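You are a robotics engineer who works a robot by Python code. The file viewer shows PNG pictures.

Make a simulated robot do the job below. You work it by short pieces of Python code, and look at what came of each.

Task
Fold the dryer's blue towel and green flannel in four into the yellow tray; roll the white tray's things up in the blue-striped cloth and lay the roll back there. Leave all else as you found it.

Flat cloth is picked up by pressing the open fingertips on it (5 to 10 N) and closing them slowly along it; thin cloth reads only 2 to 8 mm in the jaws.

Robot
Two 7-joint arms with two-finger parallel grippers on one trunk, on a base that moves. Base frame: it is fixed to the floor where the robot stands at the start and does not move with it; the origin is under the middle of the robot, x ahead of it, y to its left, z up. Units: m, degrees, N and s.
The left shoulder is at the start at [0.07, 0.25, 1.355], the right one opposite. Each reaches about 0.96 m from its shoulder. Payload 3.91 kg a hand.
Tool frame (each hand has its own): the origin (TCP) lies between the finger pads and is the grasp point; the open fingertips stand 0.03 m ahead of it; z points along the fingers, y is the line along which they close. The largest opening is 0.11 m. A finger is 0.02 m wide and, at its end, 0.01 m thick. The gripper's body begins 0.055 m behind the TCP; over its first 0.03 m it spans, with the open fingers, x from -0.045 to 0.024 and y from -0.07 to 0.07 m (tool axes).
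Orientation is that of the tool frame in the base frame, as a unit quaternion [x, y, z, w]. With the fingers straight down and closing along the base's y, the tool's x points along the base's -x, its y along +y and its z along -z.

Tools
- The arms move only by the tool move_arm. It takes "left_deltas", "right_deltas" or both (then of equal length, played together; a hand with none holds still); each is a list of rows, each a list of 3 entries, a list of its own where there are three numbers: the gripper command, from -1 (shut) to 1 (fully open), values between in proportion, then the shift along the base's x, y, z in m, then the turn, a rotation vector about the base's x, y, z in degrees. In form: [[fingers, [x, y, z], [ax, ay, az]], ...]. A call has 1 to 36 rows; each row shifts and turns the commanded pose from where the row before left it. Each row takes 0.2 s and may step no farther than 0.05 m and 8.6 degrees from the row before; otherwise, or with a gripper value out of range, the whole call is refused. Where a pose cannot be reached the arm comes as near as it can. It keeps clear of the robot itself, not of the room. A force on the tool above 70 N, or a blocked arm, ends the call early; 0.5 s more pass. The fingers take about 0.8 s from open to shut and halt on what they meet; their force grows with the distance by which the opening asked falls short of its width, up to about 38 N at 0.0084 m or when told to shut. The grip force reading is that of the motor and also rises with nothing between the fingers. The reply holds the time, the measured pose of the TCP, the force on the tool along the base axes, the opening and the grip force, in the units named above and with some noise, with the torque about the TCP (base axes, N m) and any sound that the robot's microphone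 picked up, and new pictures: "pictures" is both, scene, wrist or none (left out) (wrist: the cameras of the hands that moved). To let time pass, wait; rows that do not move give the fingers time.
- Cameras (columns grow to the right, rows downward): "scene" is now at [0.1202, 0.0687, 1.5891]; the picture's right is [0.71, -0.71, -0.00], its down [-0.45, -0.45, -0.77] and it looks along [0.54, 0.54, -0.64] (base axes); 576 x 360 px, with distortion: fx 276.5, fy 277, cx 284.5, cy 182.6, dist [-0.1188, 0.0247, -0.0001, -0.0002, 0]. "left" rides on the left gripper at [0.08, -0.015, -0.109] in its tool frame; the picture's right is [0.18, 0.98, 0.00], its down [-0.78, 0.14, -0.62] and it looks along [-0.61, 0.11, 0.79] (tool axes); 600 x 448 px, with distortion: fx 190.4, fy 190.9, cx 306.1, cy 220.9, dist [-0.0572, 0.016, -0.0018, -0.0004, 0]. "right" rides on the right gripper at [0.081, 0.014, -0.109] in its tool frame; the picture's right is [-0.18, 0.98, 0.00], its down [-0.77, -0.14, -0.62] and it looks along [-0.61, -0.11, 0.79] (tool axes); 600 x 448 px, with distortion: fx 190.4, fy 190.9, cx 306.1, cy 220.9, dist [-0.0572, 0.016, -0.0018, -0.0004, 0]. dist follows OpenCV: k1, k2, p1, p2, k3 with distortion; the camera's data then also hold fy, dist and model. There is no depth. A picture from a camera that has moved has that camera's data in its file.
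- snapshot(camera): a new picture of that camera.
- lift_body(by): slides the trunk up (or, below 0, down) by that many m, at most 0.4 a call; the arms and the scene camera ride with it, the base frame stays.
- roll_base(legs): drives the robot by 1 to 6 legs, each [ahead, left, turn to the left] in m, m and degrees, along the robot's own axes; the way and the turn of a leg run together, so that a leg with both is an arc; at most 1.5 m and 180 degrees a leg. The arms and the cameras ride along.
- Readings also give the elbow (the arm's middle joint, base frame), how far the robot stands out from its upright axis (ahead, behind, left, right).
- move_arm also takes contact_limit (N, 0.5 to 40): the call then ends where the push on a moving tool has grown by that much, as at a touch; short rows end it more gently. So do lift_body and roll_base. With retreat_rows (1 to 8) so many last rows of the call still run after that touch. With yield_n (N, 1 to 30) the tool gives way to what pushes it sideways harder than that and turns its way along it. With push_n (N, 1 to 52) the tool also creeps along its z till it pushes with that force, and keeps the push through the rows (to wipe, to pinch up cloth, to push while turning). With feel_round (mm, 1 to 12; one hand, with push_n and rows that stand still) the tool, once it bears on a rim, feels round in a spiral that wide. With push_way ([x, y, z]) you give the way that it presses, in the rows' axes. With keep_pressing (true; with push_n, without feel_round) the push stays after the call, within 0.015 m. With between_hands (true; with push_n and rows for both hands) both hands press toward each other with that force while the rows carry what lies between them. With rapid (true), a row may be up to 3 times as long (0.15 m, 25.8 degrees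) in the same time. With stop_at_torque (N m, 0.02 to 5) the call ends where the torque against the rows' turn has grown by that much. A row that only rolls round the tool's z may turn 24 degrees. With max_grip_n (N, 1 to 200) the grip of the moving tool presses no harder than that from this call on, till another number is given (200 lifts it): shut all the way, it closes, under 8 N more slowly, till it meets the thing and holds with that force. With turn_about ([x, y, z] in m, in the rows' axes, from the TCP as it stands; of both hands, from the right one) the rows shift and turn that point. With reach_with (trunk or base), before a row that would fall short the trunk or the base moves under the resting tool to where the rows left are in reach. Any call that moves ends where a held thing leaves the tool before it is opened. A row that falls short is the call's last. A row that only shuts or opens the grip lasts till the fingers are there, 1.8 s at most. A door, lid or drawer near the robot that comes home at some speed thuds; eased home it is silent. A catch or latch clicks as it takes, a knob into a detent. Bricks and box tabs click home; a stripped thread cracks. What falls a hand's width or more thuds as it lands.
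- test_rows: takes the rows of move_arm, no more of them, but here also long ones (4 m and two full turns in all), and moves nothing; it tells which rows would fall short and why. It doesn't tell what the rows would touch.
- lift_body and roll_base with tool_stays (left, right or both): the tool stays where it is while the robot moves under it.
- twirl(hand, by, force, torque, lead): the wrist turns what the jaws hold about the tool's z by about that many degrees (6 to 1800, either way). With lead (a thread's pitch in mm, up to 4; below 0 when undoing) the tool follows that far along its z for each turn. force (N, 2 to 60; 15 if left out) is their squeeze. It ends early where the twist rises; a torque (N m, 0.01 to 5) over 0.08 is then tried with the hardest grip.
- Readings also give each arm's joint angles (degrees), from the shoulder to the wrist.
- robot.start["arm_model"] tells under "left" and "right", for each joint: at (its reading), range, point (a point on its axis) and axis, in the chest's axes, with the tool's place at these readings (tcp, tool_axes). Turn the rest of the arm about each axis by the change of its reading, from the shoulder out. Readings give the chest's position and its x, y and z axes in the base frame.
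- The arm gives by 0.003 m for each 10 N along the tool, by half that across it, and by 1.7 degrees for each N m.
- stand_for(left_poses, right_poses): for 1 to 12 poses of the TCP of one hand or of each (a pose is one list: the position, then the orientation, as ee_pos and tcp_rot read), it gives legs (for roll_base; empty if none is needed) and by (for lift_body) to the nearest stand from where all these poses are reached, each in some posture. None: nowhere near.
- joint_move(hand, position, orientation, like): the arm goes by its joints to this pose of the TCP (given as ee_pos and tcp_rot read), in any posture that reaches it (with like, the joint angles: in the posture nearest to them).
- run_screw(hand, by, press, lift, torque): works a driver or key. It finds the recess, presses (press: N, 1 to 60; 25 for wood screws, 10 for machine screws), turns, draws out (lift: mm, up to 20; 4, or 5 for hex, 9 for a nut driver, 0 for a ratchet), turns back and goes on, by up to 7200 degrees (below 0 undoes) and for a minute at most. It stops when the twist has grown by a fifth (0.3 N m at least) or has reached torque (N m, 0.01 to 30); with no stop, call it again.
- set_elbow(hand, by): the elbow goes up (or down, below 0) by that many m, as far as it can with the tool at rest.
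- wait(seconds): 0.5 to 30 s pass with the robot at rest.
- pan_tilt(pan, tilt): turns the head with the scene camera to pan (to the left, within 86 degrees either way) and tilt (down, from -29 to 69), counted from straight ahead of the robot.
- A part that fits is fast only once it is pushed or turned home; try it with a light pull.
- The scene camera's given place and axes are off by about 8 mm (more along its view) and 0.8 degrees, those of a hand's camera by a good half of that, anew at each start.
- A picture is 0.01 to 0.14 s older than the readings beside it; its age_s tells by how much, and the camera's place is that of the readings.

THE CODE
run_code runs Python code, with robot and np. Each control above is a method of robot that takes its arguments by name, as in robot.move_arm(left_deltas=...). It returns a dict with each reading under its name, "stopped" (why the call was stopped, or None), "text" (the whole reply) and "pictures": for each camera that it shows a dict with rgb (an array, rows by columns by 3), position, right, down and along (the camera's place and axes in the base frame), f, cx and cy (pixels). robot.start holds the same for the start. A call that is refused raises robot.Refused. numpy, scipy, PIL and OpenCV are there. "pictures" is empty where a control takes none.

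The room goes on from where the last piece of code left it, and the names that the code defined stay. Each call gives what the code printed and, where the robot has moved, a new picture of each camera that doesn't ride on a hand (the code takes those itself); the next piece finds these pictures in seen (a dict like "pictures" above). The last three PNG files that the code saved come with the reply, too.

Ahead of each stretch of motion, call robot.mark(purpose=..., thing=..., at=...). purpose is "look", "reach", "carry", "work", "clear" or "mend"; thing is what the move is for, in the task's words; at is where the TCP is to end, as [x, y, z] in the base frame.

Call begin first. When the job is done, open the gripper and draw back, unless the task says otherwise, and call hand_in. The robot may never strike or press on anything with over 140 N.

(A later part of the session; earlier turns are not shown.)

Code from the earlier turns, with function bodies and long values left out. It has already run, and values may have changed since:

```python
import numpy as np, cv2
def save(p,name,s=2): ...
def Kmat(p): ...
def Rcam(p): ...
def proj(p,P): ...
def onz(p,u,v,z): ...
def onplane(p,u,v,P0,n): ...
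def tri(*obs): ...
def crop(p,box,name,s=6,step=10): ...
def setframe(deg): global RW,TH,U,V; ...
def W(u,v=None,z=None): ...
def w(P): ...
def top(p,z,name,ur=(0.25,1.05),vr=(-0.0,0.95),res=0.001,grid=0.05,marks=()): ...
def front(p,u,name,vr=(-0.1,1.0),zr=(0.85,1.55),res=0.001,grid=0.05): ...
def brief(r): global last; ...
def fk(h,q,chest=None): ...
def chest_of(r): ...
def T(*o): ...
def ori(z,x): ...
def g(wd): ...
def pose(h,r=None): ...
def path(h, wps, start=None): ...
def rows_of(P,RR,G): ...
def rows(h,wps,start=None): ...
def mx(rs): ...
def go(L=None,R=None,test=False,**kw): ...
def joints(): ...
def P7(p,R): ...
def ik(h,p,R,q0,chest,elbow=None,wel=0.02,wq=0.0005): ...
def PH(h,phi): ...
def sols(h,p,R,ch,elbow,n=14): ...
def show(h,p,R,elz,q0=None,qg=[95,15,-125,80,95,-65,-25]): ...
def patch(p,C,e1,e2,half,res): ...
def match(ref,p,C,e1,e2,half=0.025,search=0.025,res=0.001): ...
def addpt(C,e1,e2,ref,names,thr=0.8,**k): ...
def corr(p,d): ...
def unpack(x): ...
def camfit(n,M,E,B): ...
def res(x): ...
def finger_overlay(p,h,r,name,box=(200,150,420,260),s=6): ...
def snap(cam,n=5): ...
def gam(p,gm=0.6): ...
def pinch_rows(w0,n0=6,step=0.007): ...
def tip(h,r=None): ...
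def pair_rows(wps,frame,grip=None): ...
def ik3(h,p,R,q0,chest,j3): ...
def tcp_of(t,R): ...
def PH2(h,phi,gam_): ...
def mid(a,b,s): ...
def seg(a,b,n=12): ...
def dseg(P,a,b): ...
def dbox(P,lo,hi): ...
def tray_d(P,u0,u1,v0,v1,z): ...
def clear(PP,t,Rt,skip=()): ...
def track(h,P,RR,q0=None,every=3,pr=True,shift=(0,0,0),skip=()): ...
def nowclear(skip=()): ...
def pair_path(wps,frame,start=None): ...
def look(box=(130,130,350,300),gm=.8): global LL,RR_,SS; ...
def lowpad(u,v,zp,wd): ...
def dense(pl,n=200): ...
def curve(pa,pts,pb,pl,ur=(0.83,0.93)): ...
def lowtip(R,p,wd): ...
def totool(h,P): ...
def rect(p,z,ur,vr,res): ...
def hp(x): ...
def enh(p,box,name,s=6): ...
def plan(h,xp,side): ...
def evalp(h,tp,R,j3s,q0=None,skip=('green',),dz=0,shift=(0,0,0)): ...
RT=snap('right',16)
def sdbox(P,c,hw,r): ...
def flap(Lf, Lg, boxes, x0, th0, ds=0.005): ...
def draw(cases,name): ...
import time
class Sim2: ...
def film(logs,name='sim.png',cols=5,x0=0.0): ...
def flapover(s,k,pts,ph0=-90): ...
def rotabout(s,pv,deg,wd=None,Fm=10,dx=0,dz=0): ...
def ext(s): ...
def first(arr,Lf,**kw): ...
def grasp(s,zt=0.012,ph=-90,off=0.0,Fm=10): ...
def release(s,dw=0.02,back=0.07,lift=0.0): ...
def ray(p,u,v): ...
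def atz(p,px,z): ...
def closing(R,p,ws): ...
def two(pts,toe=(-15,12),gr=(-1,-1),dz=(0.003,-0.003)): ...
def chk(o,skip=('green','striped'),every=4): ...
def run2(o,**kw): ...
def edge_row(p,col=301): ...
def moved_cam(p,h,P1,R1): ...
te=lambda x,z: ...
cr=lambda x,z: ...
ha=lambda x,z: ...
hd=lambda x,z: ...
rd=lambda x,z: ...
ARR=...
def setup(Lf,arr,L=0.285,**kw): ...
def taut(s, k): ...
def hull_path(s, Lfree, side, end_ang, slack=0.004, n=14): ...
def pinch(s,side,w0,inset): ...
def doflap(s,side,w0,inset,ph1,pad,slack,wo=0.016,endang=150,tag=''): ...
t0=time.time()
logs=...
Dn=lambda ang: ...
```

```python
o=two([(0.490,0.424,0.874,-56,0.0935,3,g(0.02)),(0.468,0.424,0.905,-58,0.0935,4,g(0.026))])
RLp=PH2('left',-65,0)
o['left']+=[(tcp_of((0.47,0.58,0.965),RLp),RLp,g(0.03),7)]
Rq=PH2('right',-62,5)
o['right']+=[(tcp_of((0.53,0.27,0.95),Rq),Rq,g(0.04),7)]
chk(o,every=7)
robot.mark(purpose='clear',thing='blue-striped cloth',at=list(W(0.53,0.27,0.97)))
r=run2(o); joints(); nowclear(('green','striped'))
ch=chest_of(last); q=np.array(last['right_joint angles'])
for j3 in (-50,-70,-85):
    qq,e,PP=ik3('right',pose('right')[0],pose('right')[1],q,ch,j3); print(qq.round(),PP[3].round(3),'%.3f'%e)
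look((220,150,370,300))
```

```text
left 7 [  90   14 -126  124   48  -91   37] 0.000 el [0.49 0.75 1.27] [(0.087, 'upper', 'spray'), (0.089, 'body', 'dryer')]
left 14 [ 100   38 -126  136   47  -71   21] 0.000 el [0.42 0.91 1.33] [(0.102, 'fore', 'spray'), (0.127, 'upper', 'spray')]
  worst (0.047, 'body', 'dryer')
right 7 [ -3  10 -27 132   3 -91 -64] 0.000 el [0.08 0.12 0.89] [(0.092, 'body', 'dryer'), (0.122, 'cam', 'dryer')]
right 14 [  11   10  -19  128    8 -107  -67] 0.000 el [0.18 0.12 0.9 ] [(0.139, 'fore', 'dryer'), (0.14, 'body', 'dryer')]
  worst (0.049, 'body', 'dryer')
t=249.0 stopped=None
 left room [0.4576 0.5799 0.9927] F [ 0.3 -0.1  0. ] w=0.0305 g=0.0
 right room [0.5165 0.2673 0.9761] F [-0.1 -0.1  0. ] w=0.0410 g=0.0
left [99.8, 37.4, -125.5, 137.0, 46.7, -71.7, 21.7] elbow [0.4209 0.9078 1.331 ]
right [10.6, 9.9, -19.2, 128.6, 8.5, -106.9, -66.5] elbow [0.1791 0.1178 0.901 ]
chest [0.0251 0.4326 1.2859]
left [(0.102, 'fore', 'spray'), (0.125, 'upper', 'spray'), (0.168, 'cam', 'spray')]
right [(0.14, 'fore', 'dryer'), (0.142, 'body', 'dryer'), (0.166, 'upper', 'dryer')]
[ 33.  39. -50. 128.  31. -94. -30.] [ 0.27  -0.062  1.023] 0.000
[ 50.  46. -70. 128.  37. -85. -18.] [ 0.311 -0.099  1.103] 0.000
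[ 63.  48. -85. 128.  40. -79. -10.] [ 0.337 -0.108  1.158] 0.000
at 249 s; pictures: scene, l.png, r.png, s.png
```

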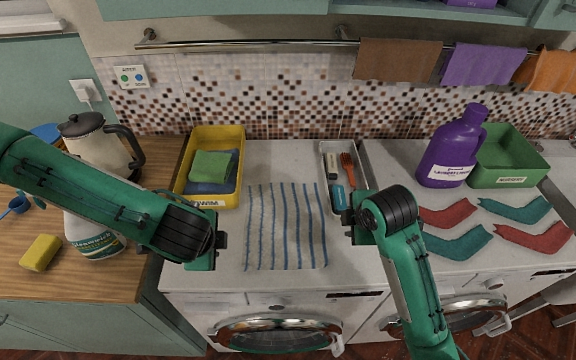

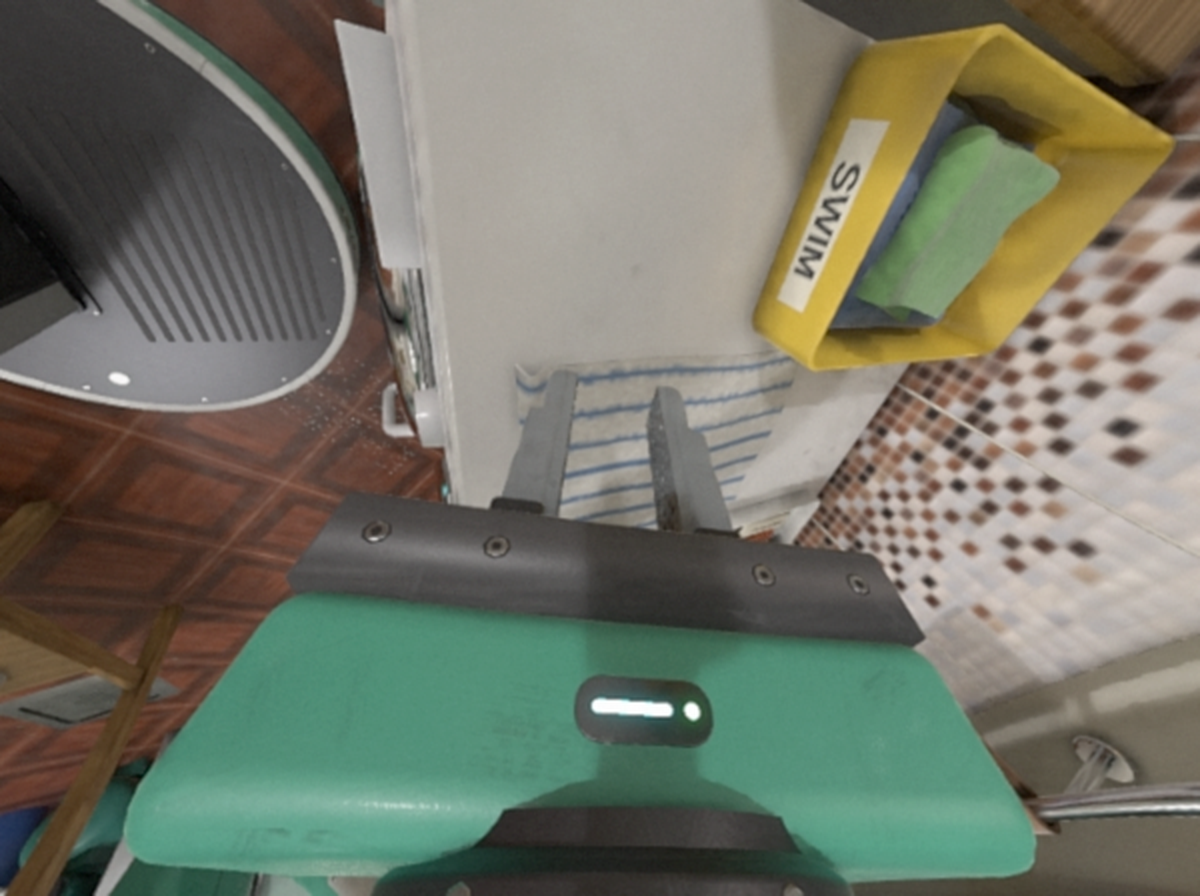

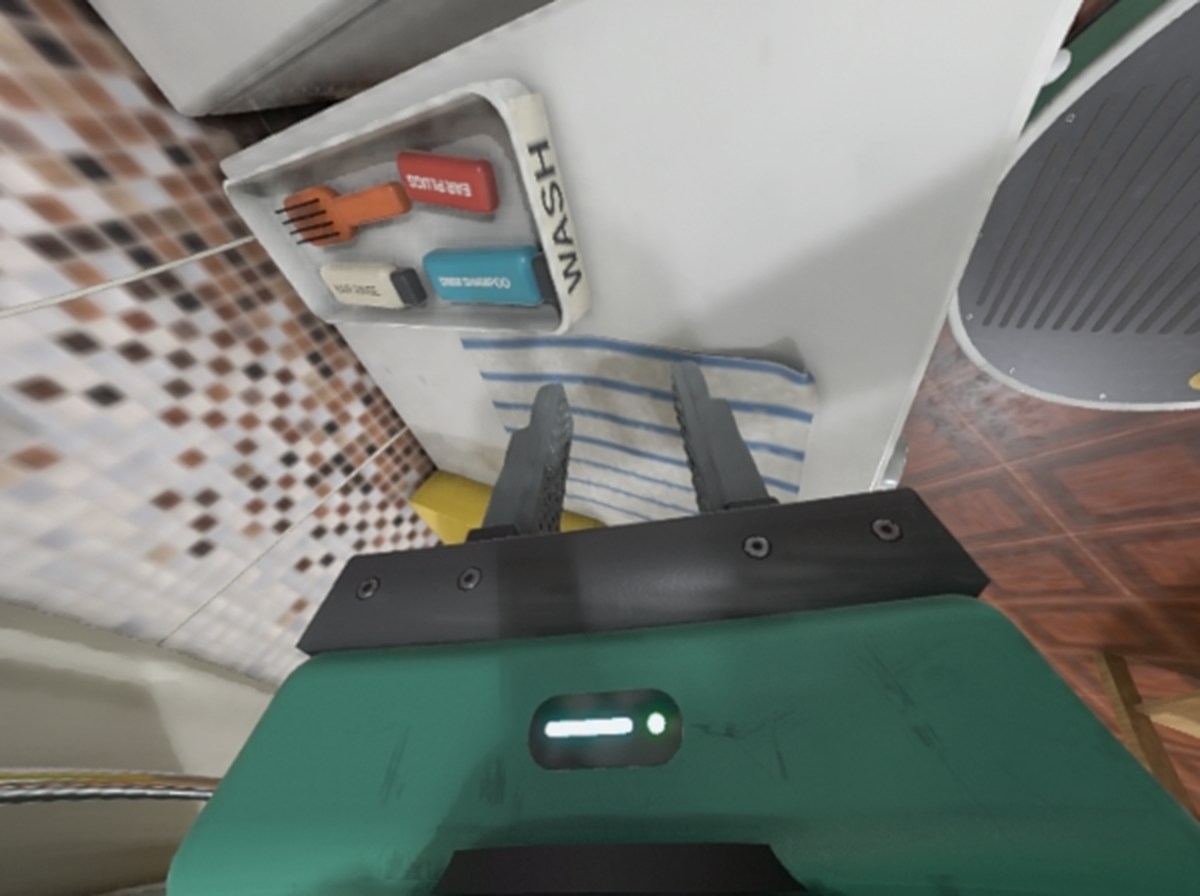

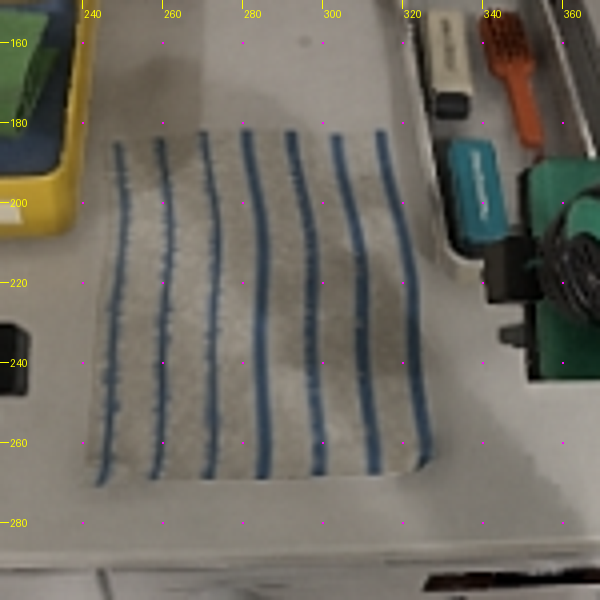

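```python
RA=snap('right',10); SA=snap('scene',10); LA=snap('left',10)
top(SA,0.853,'s.png',ur=(0.42,0.82),vr=(0.25,0.62),res=0.0005,grid=0.02)
robot.mark(purpose='reach',thing='ear plugs box',at=list(W(0.672,0.2,0.955)))
r=robot.set_elbow(hand='right',by=0.19); brief(r); joints()
Rk=Dn(170)
wr=[(tcp_of((0.61,0.225,0.95),mid(Rq,Rk,0.55)),mid(Rq,Rk,0.55),g(0.042),8),(tcp_of((0.672,0.2,0.925),Rk),Rk,g(0.044),8)]
track('right',*path('right',wr)[:2],skip=('green','striped'),every=4)
r=go(None,rows('right',wr)); joints()
RB=snap('right',12); save(gam(RB,0.8),'r.png')
top(RB,0.876,'l.png',ur=(0.58,0.92),vr=(0.13,0.33),res=0.0004,grid=0.02)
```

```text
t=250.9 stopped=None
 left room [0.4578 0.5788 0.9918] F [ 0.4 -0.3 -0.2] w=0.0305 g=0.1
 right room [0.5165 0.2668 0.9758] F [-0.1  0.  -0.2] w=0.0410 g=0.0
left [99.6, 37.3, -125.5, 137.0, 46.4, -71.8, 21.9] elbow [0.4218 0.9076 1.3301]
right [45.5, 45.7, -65.6, 128.7, 35.5, -86.6, -19.8] elbow [ 0.2997 -0.0943  1.088 ]
chest [0.0256 0.4319 1.2867]
right 4 [ 46  40 -59 119  41 -95  -2] 0.000 el [ 0.32 -0.07  1.07] [(0.152, 'body', 'dryer'), (0.161, 'body', 'white')]
right 8 [  46   35  -52  107   44 -103   16] 0.000 el [ 0.34 -0.04  1.06] [(0.146, 'body', 'white'), (0.154, 'upper', 'dryer')]
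right 12 [  47   30  -46   96   47 -106   30] 0.000 el [ 0.35 -0.01  1.06] [(0.137, 'body', 'white'), (0.143, 'upper', 'dryer')]
right 16 [  47   26  -41   84   47 -107   44] 0.000 el [0.37 0.01 1.05] [(0.128, 'body', 'white'), (0.134, 'upper', 'dryer')]
  worst (0.128, 'body', 'white')
t=254.6 stopped=None
 left room [0.4579 0.579  0.9917] F [ 0.4  0.1 -0.1] w=0.0305 g=0.1
 right room [0.6726 0.2004 0.9547] F [-0.5  0.5  0.1] w=0.0440 g=0.1
left [99.7, 37.3, -125.5, 137.1, 46.5, -71.8, 22.0] elbow [0.4207 0.9077 1.3298]
right [49.0, 28.0, -44.4, 84.5, 51.0, -105.6, 46.0] elbow [0.3683 0.0032 1.0612]
chest [0.0264 0.4322 1.286 ]
at 255 s; pictures: scene, s.png, r.png, l.png
```

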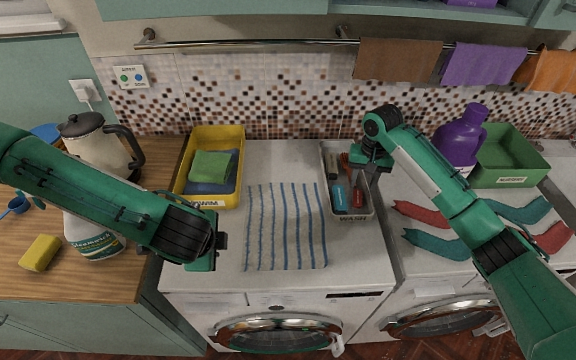

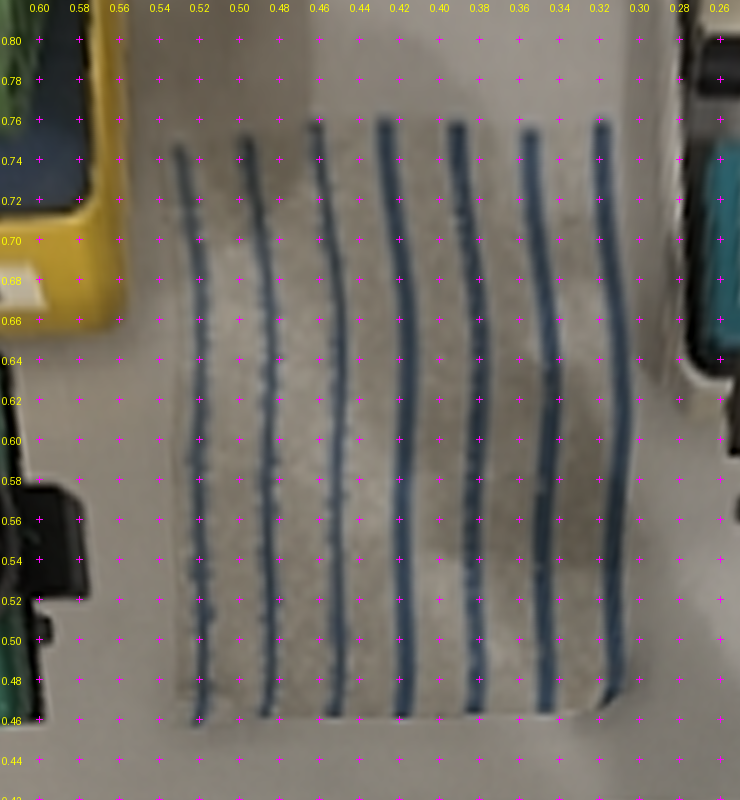

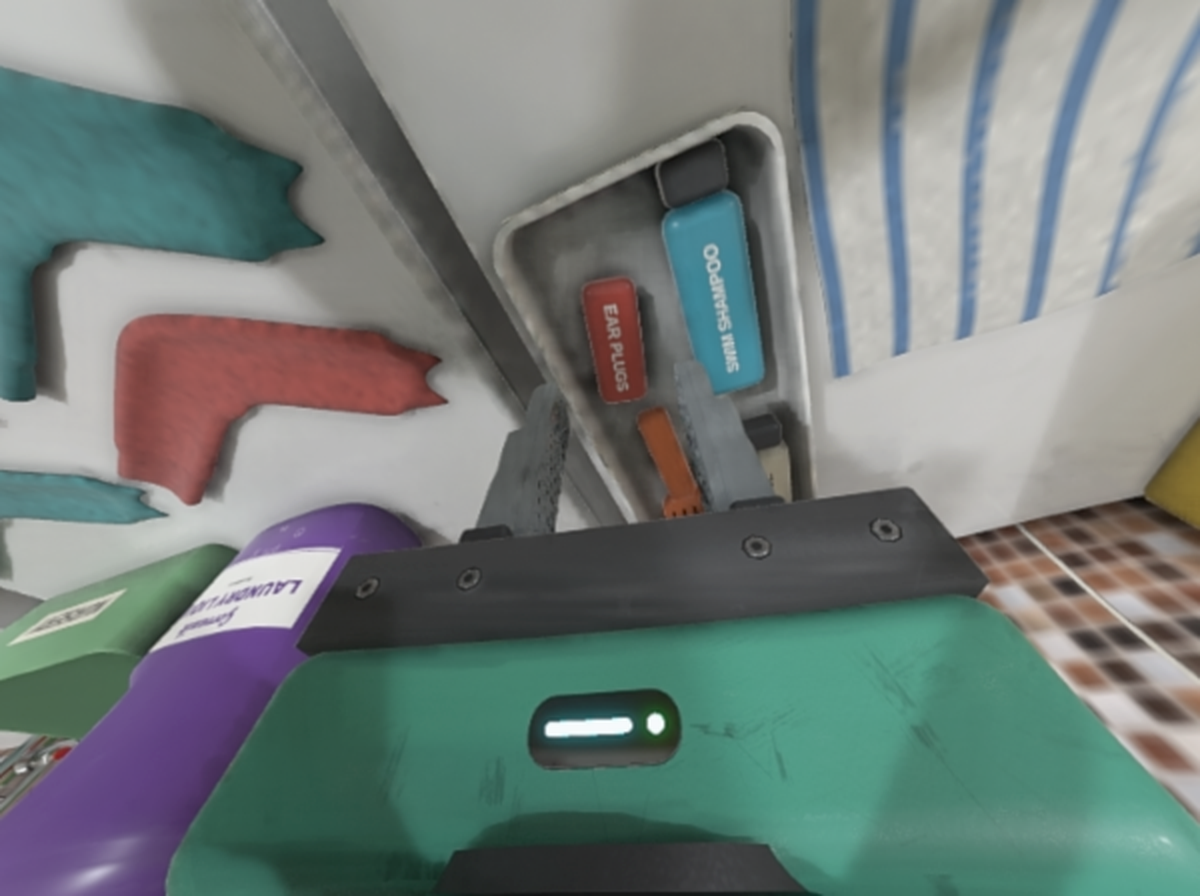

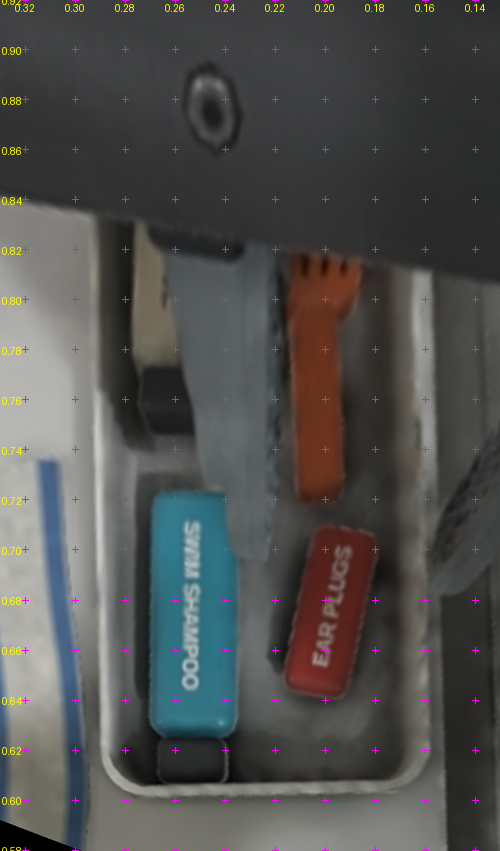

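```python
crop(gam(RA,0.8),(125,60,290,175),'l.png',7,10)
crop(gam(RB,0.8),(270,55,420,265),'r.png',5,10)
```

```text
at 255 s; pictures: l.png, r.png
```

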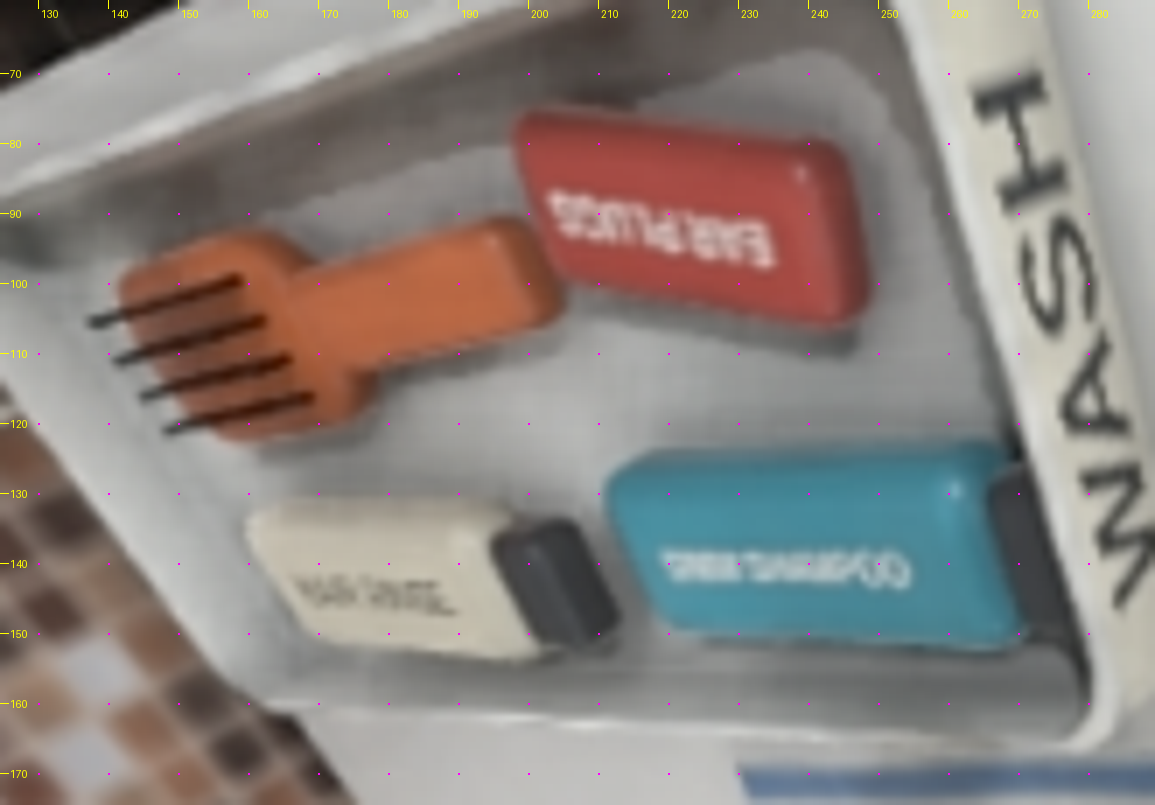

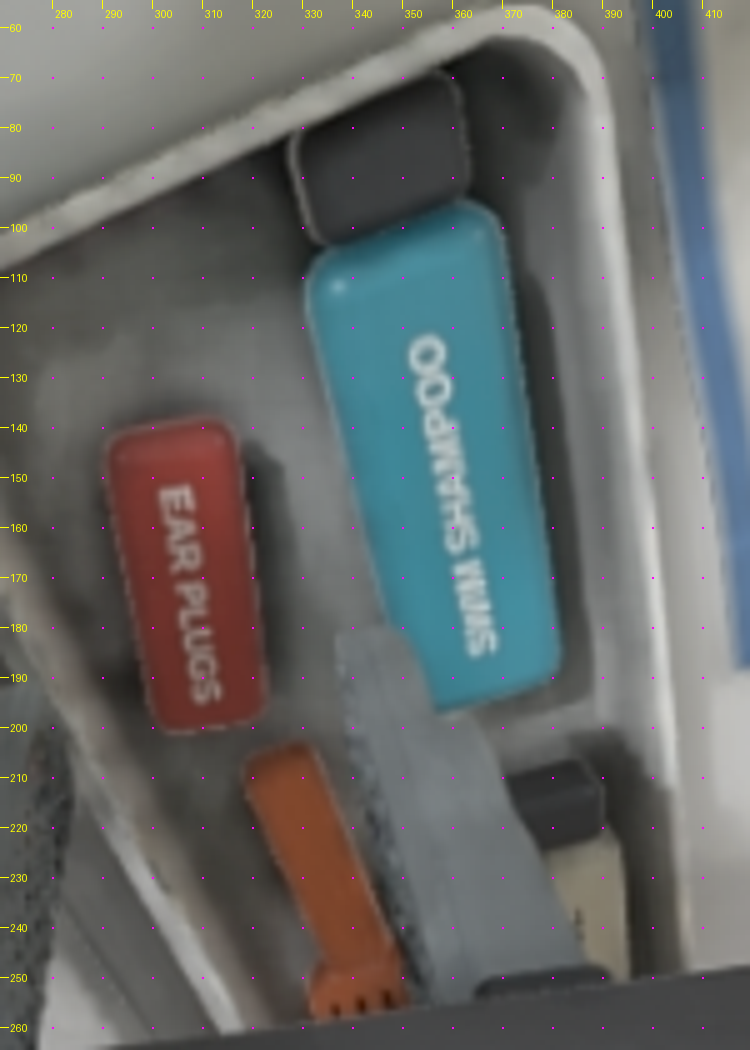

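```python
for nm,a,b,c in [('tealS',(219.5,140.3),(366,186),(344.5,133.5)),('tealO',(254.5,141),(354.5,121.5),(377,151)),('redS',(203.5,90),(311,195.3),(351,88)),('redE',(235,94.5),(304.3,151.5),(379,106))]:
    print(nm,T((RA,*a),(RB,*b)),T((RT,*c),(RB,*b)),T((RT,*c),(RA,*a)))
print('cloth corner',T((RA,229.5,169),(RB,417,188)))
print('cream text',T((RA,167.5,143.5),(RT,296,109.5)),T((RA,188,145),(RT,314,121)))
print('bristle tips far',T((RA,137,105.5),(RT,284.5,71)),T((RA,148,121),(RT,287.5,86)))
print('bristle base near',T((RA,159,99.3),(RT,305,73.5)),T((RA,169,116.3),(RT,307.5,91)))
print('handle end',T((RA,199,99),(RT,340,89)))
top(RB,0.873,'r.png',ur=(0.58,0.84),vr=(0.14,0.32),res=0.0003,grid=0.01)
top(RA,0.876,'l.png',ur=(0.58,0.92),vr=(0.14,0.32),res=0.0004,grid=0.02)
top(RA,0.853,'s.png',ur=(0.44,0.80),vr=(0.27,0.56),res=0.0005,grid=0.02)
```

```text
tealS (array([0.7113, 0.2542, 0.8765]), [0.0016, 0.0016]) (array([0.712 , 0.2548, 0.872 ]), [0.0028, 0.0028]) (array([0.7089, 0.2552, 0.8748]), [0.0023, 0.0023])
tealO (array([0.6433, 0.2553, 0.8772]), [0.0012, 0.0012]) (array([0.6443, 0.2559, 0.8707]), [0.0012, 0.0012]) (array([0.645 , 0.2574, 0.872 ]), [0.0023, 0.0023])
redS (array([0.7034, 0.1929, 0.8723]), [0.0016, 0.0016]) (array([0.7048, 0.1921, 0.8662]), [0.003, 0.003]) (array([0.7032, 0.1938, 0.868 ]), [0.0028, 0.0028])
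redE (array([0.6544, 0.2031, 0.8712]), [0.0013, 0.0013]) (array([0.6551, 0.2023, 0.8654]), [0.0018, 0.0018]) (array([0.6556, 0.2042, 0.8662]), [0.0023, 0.0023])
cloth corner (array([0.7502, 0.3169, 0.8547]), [0.0008, 0.0008])
cream text (array([0.8655, 0.2623, 0.8707]), [0.0023, 0.0023]) (array([0.7949, 0.2629, 0.8744]), [0.0025, 0.0025])
bristle tips far (array([0.8788, 0.1964, 0.872 ]), [0.0029, 0.0029]) (array([0.8803, 0.2214, 0.8712]), [0.0023, 0.0023])
bristle base near (array([0.8194, 0.1948, 0.8641]), [0.0025, 0.0025]) (array([0.8132, 0.2187, 0.8678]), [0.0024, 0.0024])
handle end (array([0.7367, 0.2043, 0.8573]), [0.0015, 0.0015])
at 255 s; pictures: r.png, l.png, s.png
```

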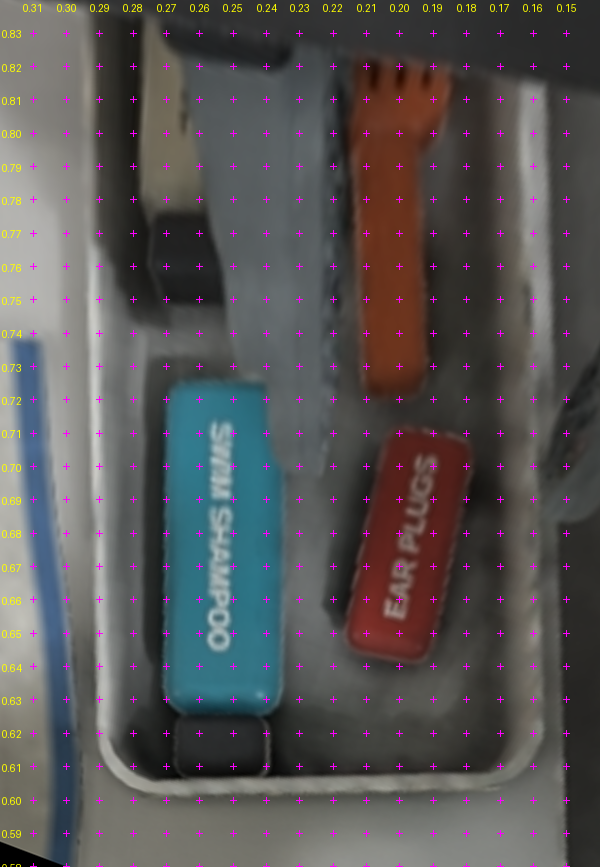

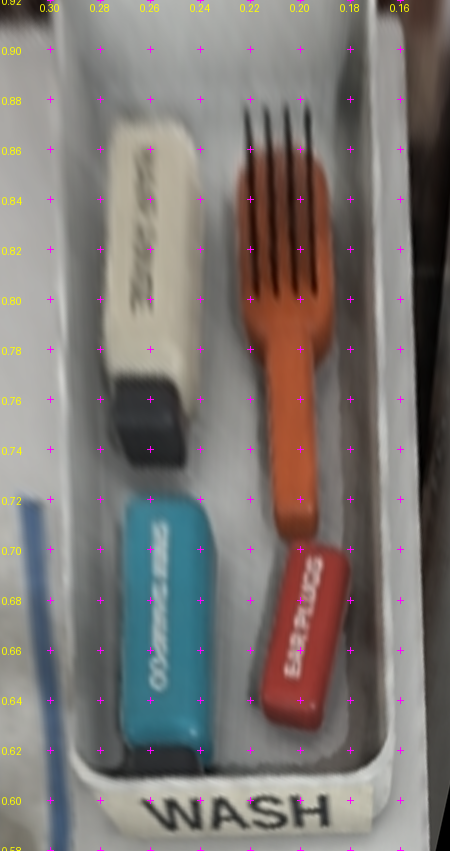

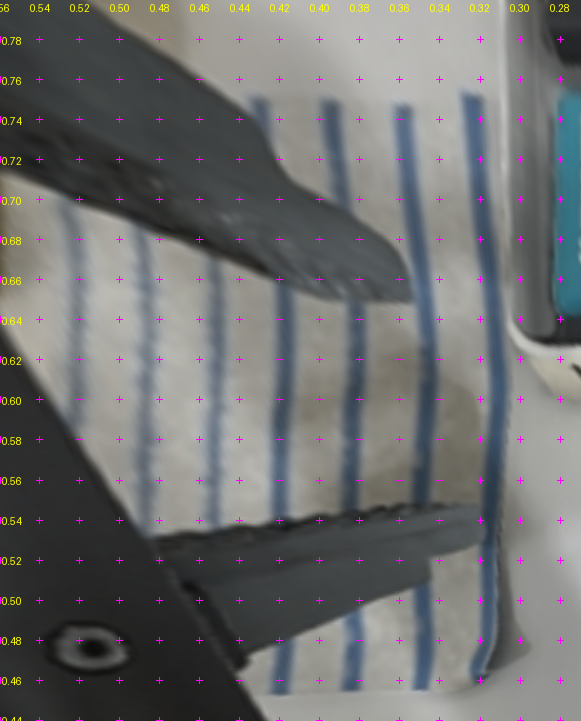

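```python
Rk=Dn(169.5)
robot.mark(purpose='reach',thing='ear plugs box',at=list(W(0.676,0.1985,0.890)))
wr=[((0.676,0.1985,0.925),Rk,g(0.037),4),((0.676,0.1985,0.890),Rk,g(0.037),5)]
r=go(None,rows('right',wr),contact_limit=4)
save(gam(snap('right',4),0.8),'l.png')
```

```text
t=257.9 stopped=None
 left room [0.4577 0.5791 0.9921] F [ 0.3 -0.1 -0.1] w=0.0305 g=0.0
 right room [0.6755 0.198  0.8905] F [0.1 0.2 0. ] w=0.0381 g=0.1
at 258 s; pictures: scene, l.png
```

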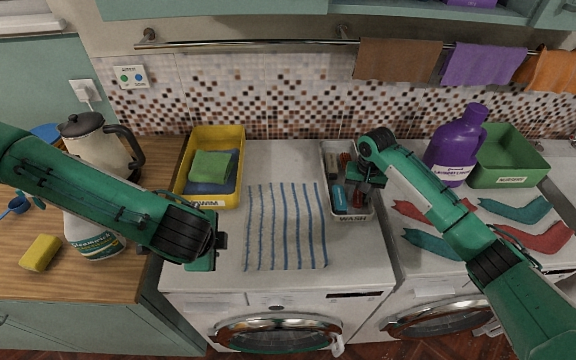

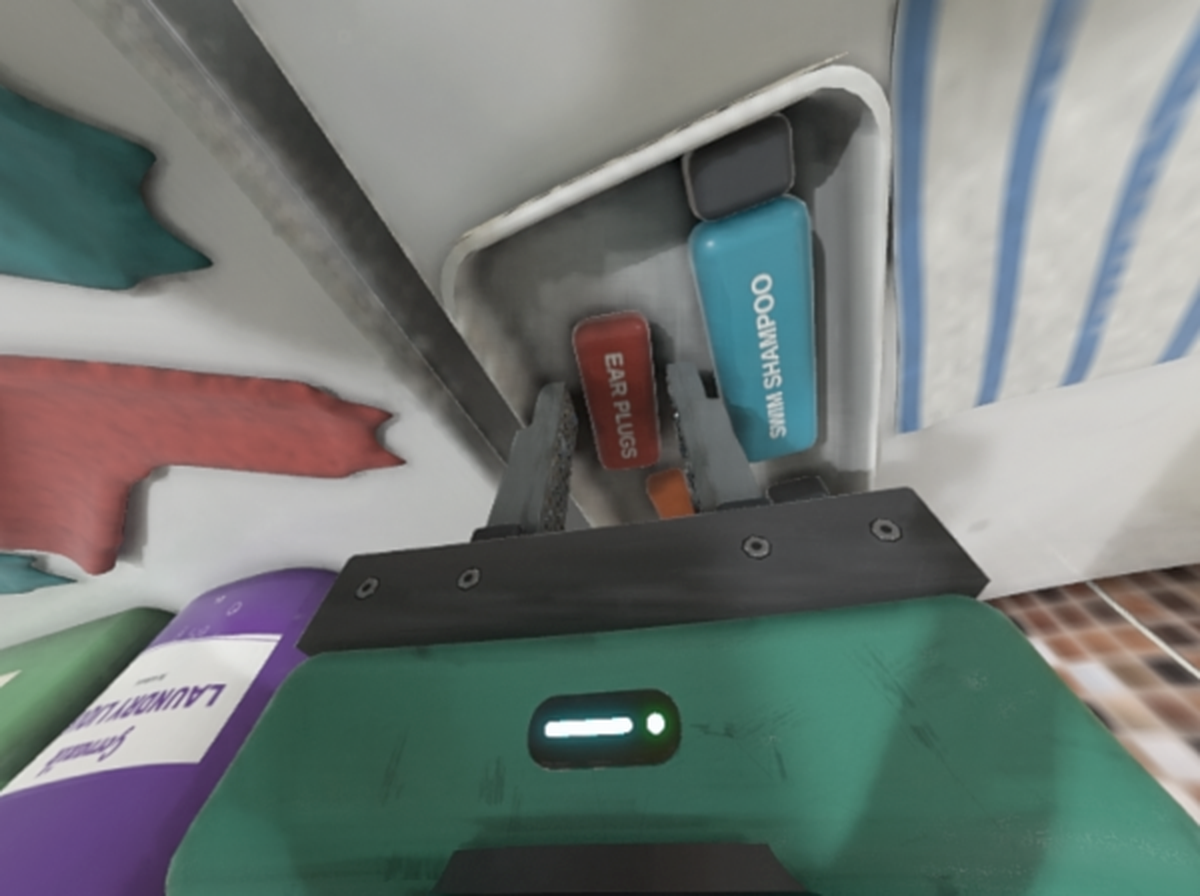

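```python
Z3=[0,0,0]
r=go(None,[[-1,Z3,Z3]],max_grip_n=7)
robot.mark(purpose='carry',thing='ear plugs box',at=list(W(0.594,0.364,0.892)))
wr=[((0.676,0.2,0.93),Rk,-1,4),((0.64,0.28,0.945),Dn(175),-1,5),((0.596,0.36,0.925),Dn(180),-1,6),((0.594,0.364,0.902),Dn(180),-1,3)]
track('right',*path('right',wr)[:2],skip=('green','striped'),every=6)
r=go(None,rows('right',wr)); joints()
RC=snap('right',6); save(gam(RC,0.8),'r.png'); top(RC,0.854,'l.png',ur=(0.44,0.80),vr=(0.27,0.56),res=0.0005,grid=0.02)
```

```text
t=259.1 stopped=None
 left room [0.4577 0.5791 0.9921] F [ 0.2  0.  -0.2] w=0.0305 g=0.2
 right room [0.6756 0.1988 0.8901] F [-0.2  0.1  0.2] w=0.0275 g=5.7
right 6 [  48   26  -46   84   49 -104   46] 0.000 el [0.37 0.01 1.05] [(0.112, 'body', 'white'), (0.135, 'upper', 'dryer')]
right 12 [  46   19  -51   91   47 -108   53] 0.000 el [0.37 0.06 1.03] [(0.112, 'body', 'white'), (0.112, 'upper', 'dryer')]
right 18 [  44   16  -54   91   44 -105   53] 0.000 el [0.37 0.08 1.01] [(0.075, 'body', 'white'), (0.098, 'upper', 'dryer')]
  worst (0.075, 'body', 'white')
t=263.1 stopped=None
 left room [0.4575 0.5797 0.992 ] F [ 0.3 -0.1 -0.2] w=0.0305 g=0.1
 right room [0.5938 0.3642 0.9025] F [-0.2  0.2  0.1] w=0.0275 g=6.0
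left [99.7, 37.3, -125.5, 137.1, 46.5, -71.8, 21.9] elbow [0.4207 0.9077 1.3298]
right [47.9, 19.2, -60.5, 91.6, 50.1, -100.7, 57.4] elbow [0.3787 0.0643 1.037 ]
chest [0.0262 0.4327 1.2861]
at 263 s; pictures: scene, r.png, l.png
```

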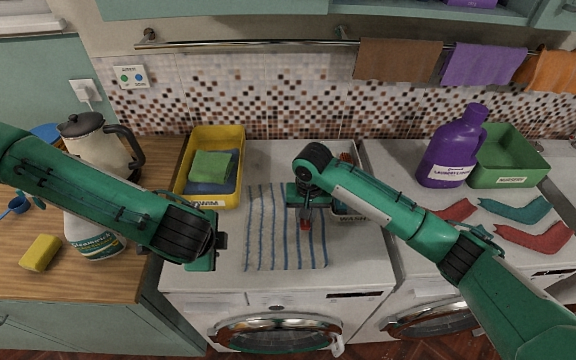

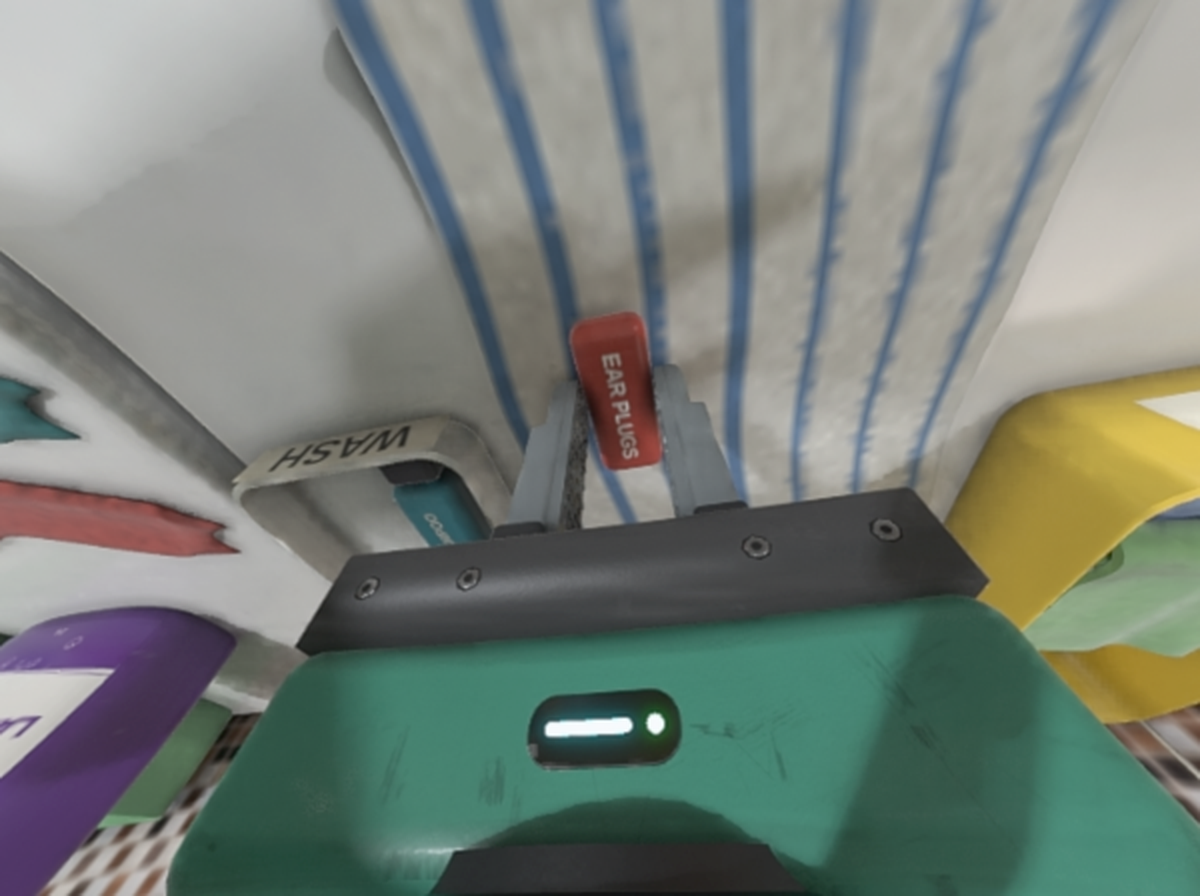

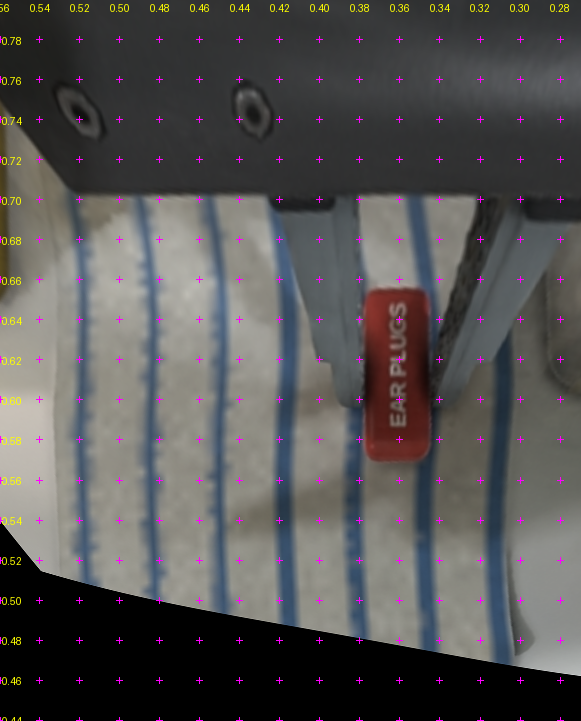

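```python
r=go(None,rows('right',[((0.594,0.362,0.888),Dn(180),-1,4)]),contact_limit=2)
p=pose('right')[0]
robot.mark(purpose='reach',thing='swim shampoo',at=list(W(0.668,0.250,0.892)))
wr=[(p+[0,0,0.001],Dn(180),g(0.042),2),(p+[0,0,0.035],Dn(180),g(0.046),3),((0.635,0.30,0.94),Dn(180),g(0.048),4),((0.668,0.250,0.922),Dn(180),g(0.048),5)]
r=go(None,rows('right',wr)); joints()
RC=snap('right',8); save(gam(RC,0.8),'r.png'); top(RC,0.874,'l.png',ur=(0.54,0.84),vr=(0.17,0.42),res=0.0004,grid=0.01)
```

```text
t=264.3 stopped=None
 left room [0.4575 0.5798 0.9919] F [ 0.3 -0.  -0.2] w=0.0305 g=0.0
 right room [0.5938 0.3619 0.8884] F [-0.2  0.2 -0.2] w=0.0275 g=6.1
t=267.6 stopped=None
 left room [0.4575 0.5793 0.9921] F [ 0.3 -0.1 -0.1] w=0.0305 g=0.1
 right room [0.668  0.2492 0.9215] F [-0.2  0.1  0.2] w=0.0459 g=0.0
left [99.8, 37.3, -125.5, 137.1, 46.5, -71.8, 21.9] elbow [0.4207 0.9077 1.3298]
right [52.4, 27.1, -56.0, 82.8, 55.5, -98.0, 42.6] elbow [0.3818 0.0111 1.073 ]
chest [0.0263 0.4323 1.2858]
at 268 s; pictures: scene, r.png, l.png
```

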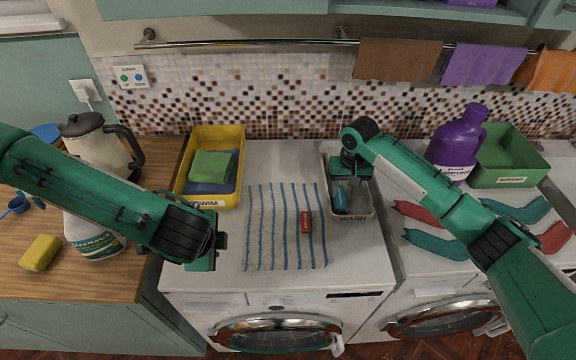

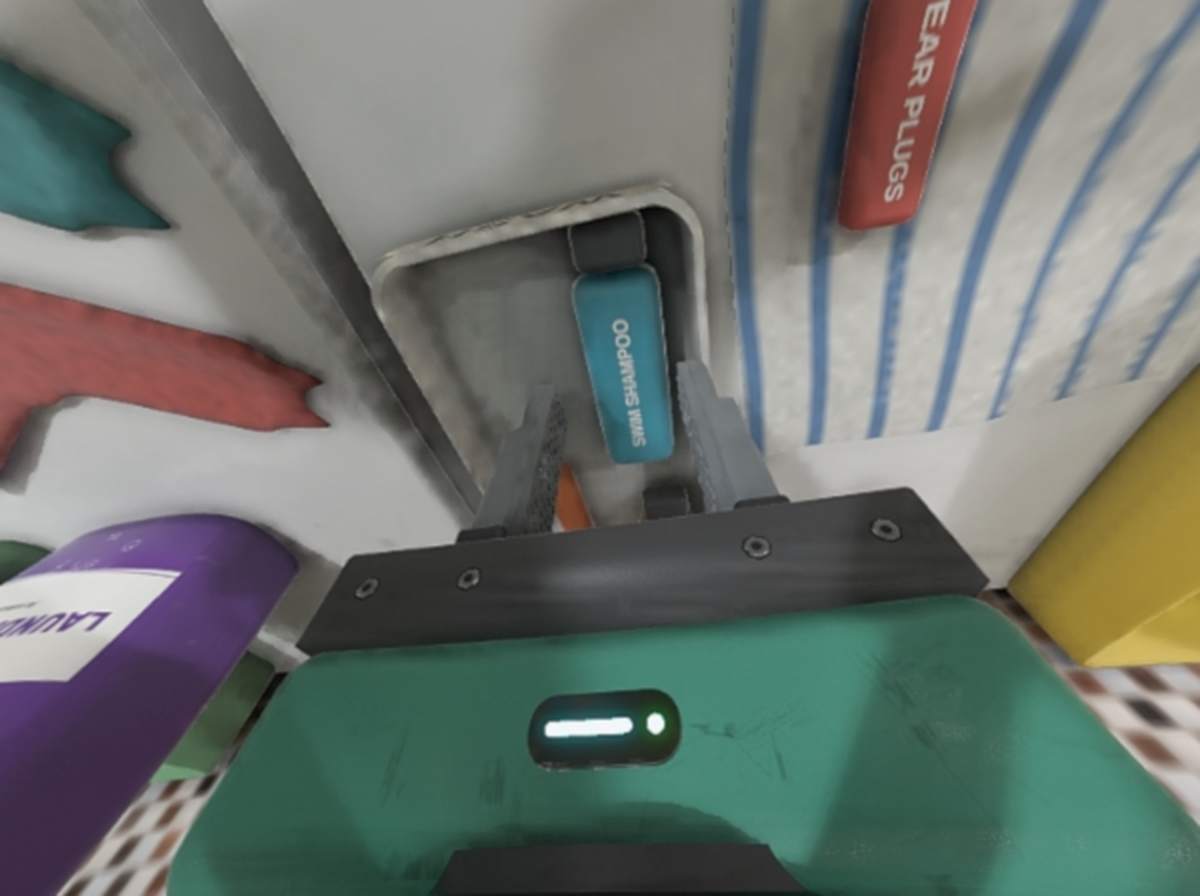

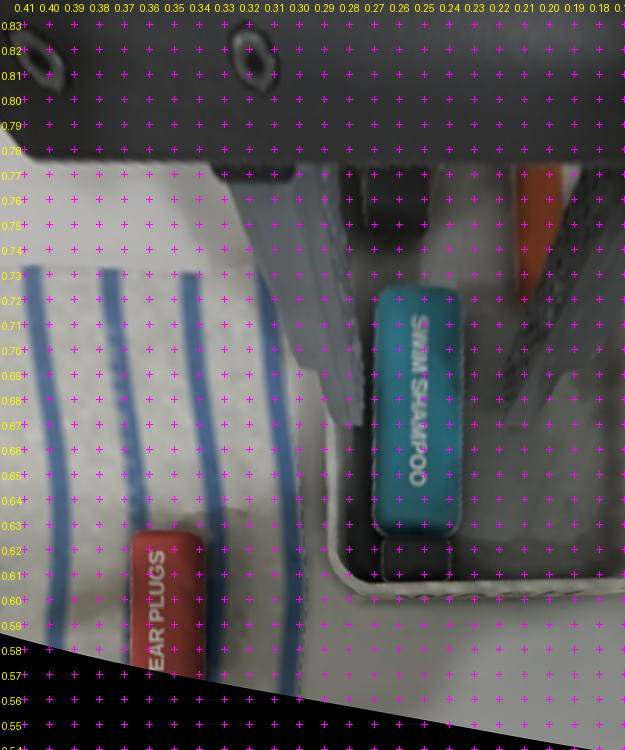

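```python
r=go(None,rows('right',[((0.668,0.2508,0.912),Dn(180),g(0.046),2),((0.668,0.2508,0.891),Dn(180),g(0.046),4)]),contact_limit=4)
if r['stopped'] is None:
    r=go(None,[[-1,Z3,Z3]],max_grip_n=10)
RC=snap('right',8); save(gam(RC,0.8),'r.png'); top(RC,0.874,'l.png',ur=(0.54,0.84),vr=(0.17,0.42),res=0.0004,grid=0.01)
```

```text
t=269.3 stopped=None
 left room [0.4574 0.5794 0.992 ] F [ 0.4 -0.  -0.1] w=0.0305 g=0.1
 right room [0.6679 0.2512 0.8907] F [-0.1  0.   0.1] w=0.0459 g=0.1
t=270.4 stopped=None
 left room [0.4574 0.5794 0.992 ] F [ 0.3 -0.1 -0.2] w=0.0305 g=0.0
 right room [0.6677 0.2511 0.8908] F [-0.4 -0.1  0.5] w=0.0356 g=7.2
at 270 s; pictures: scene, r.png, l.png
```

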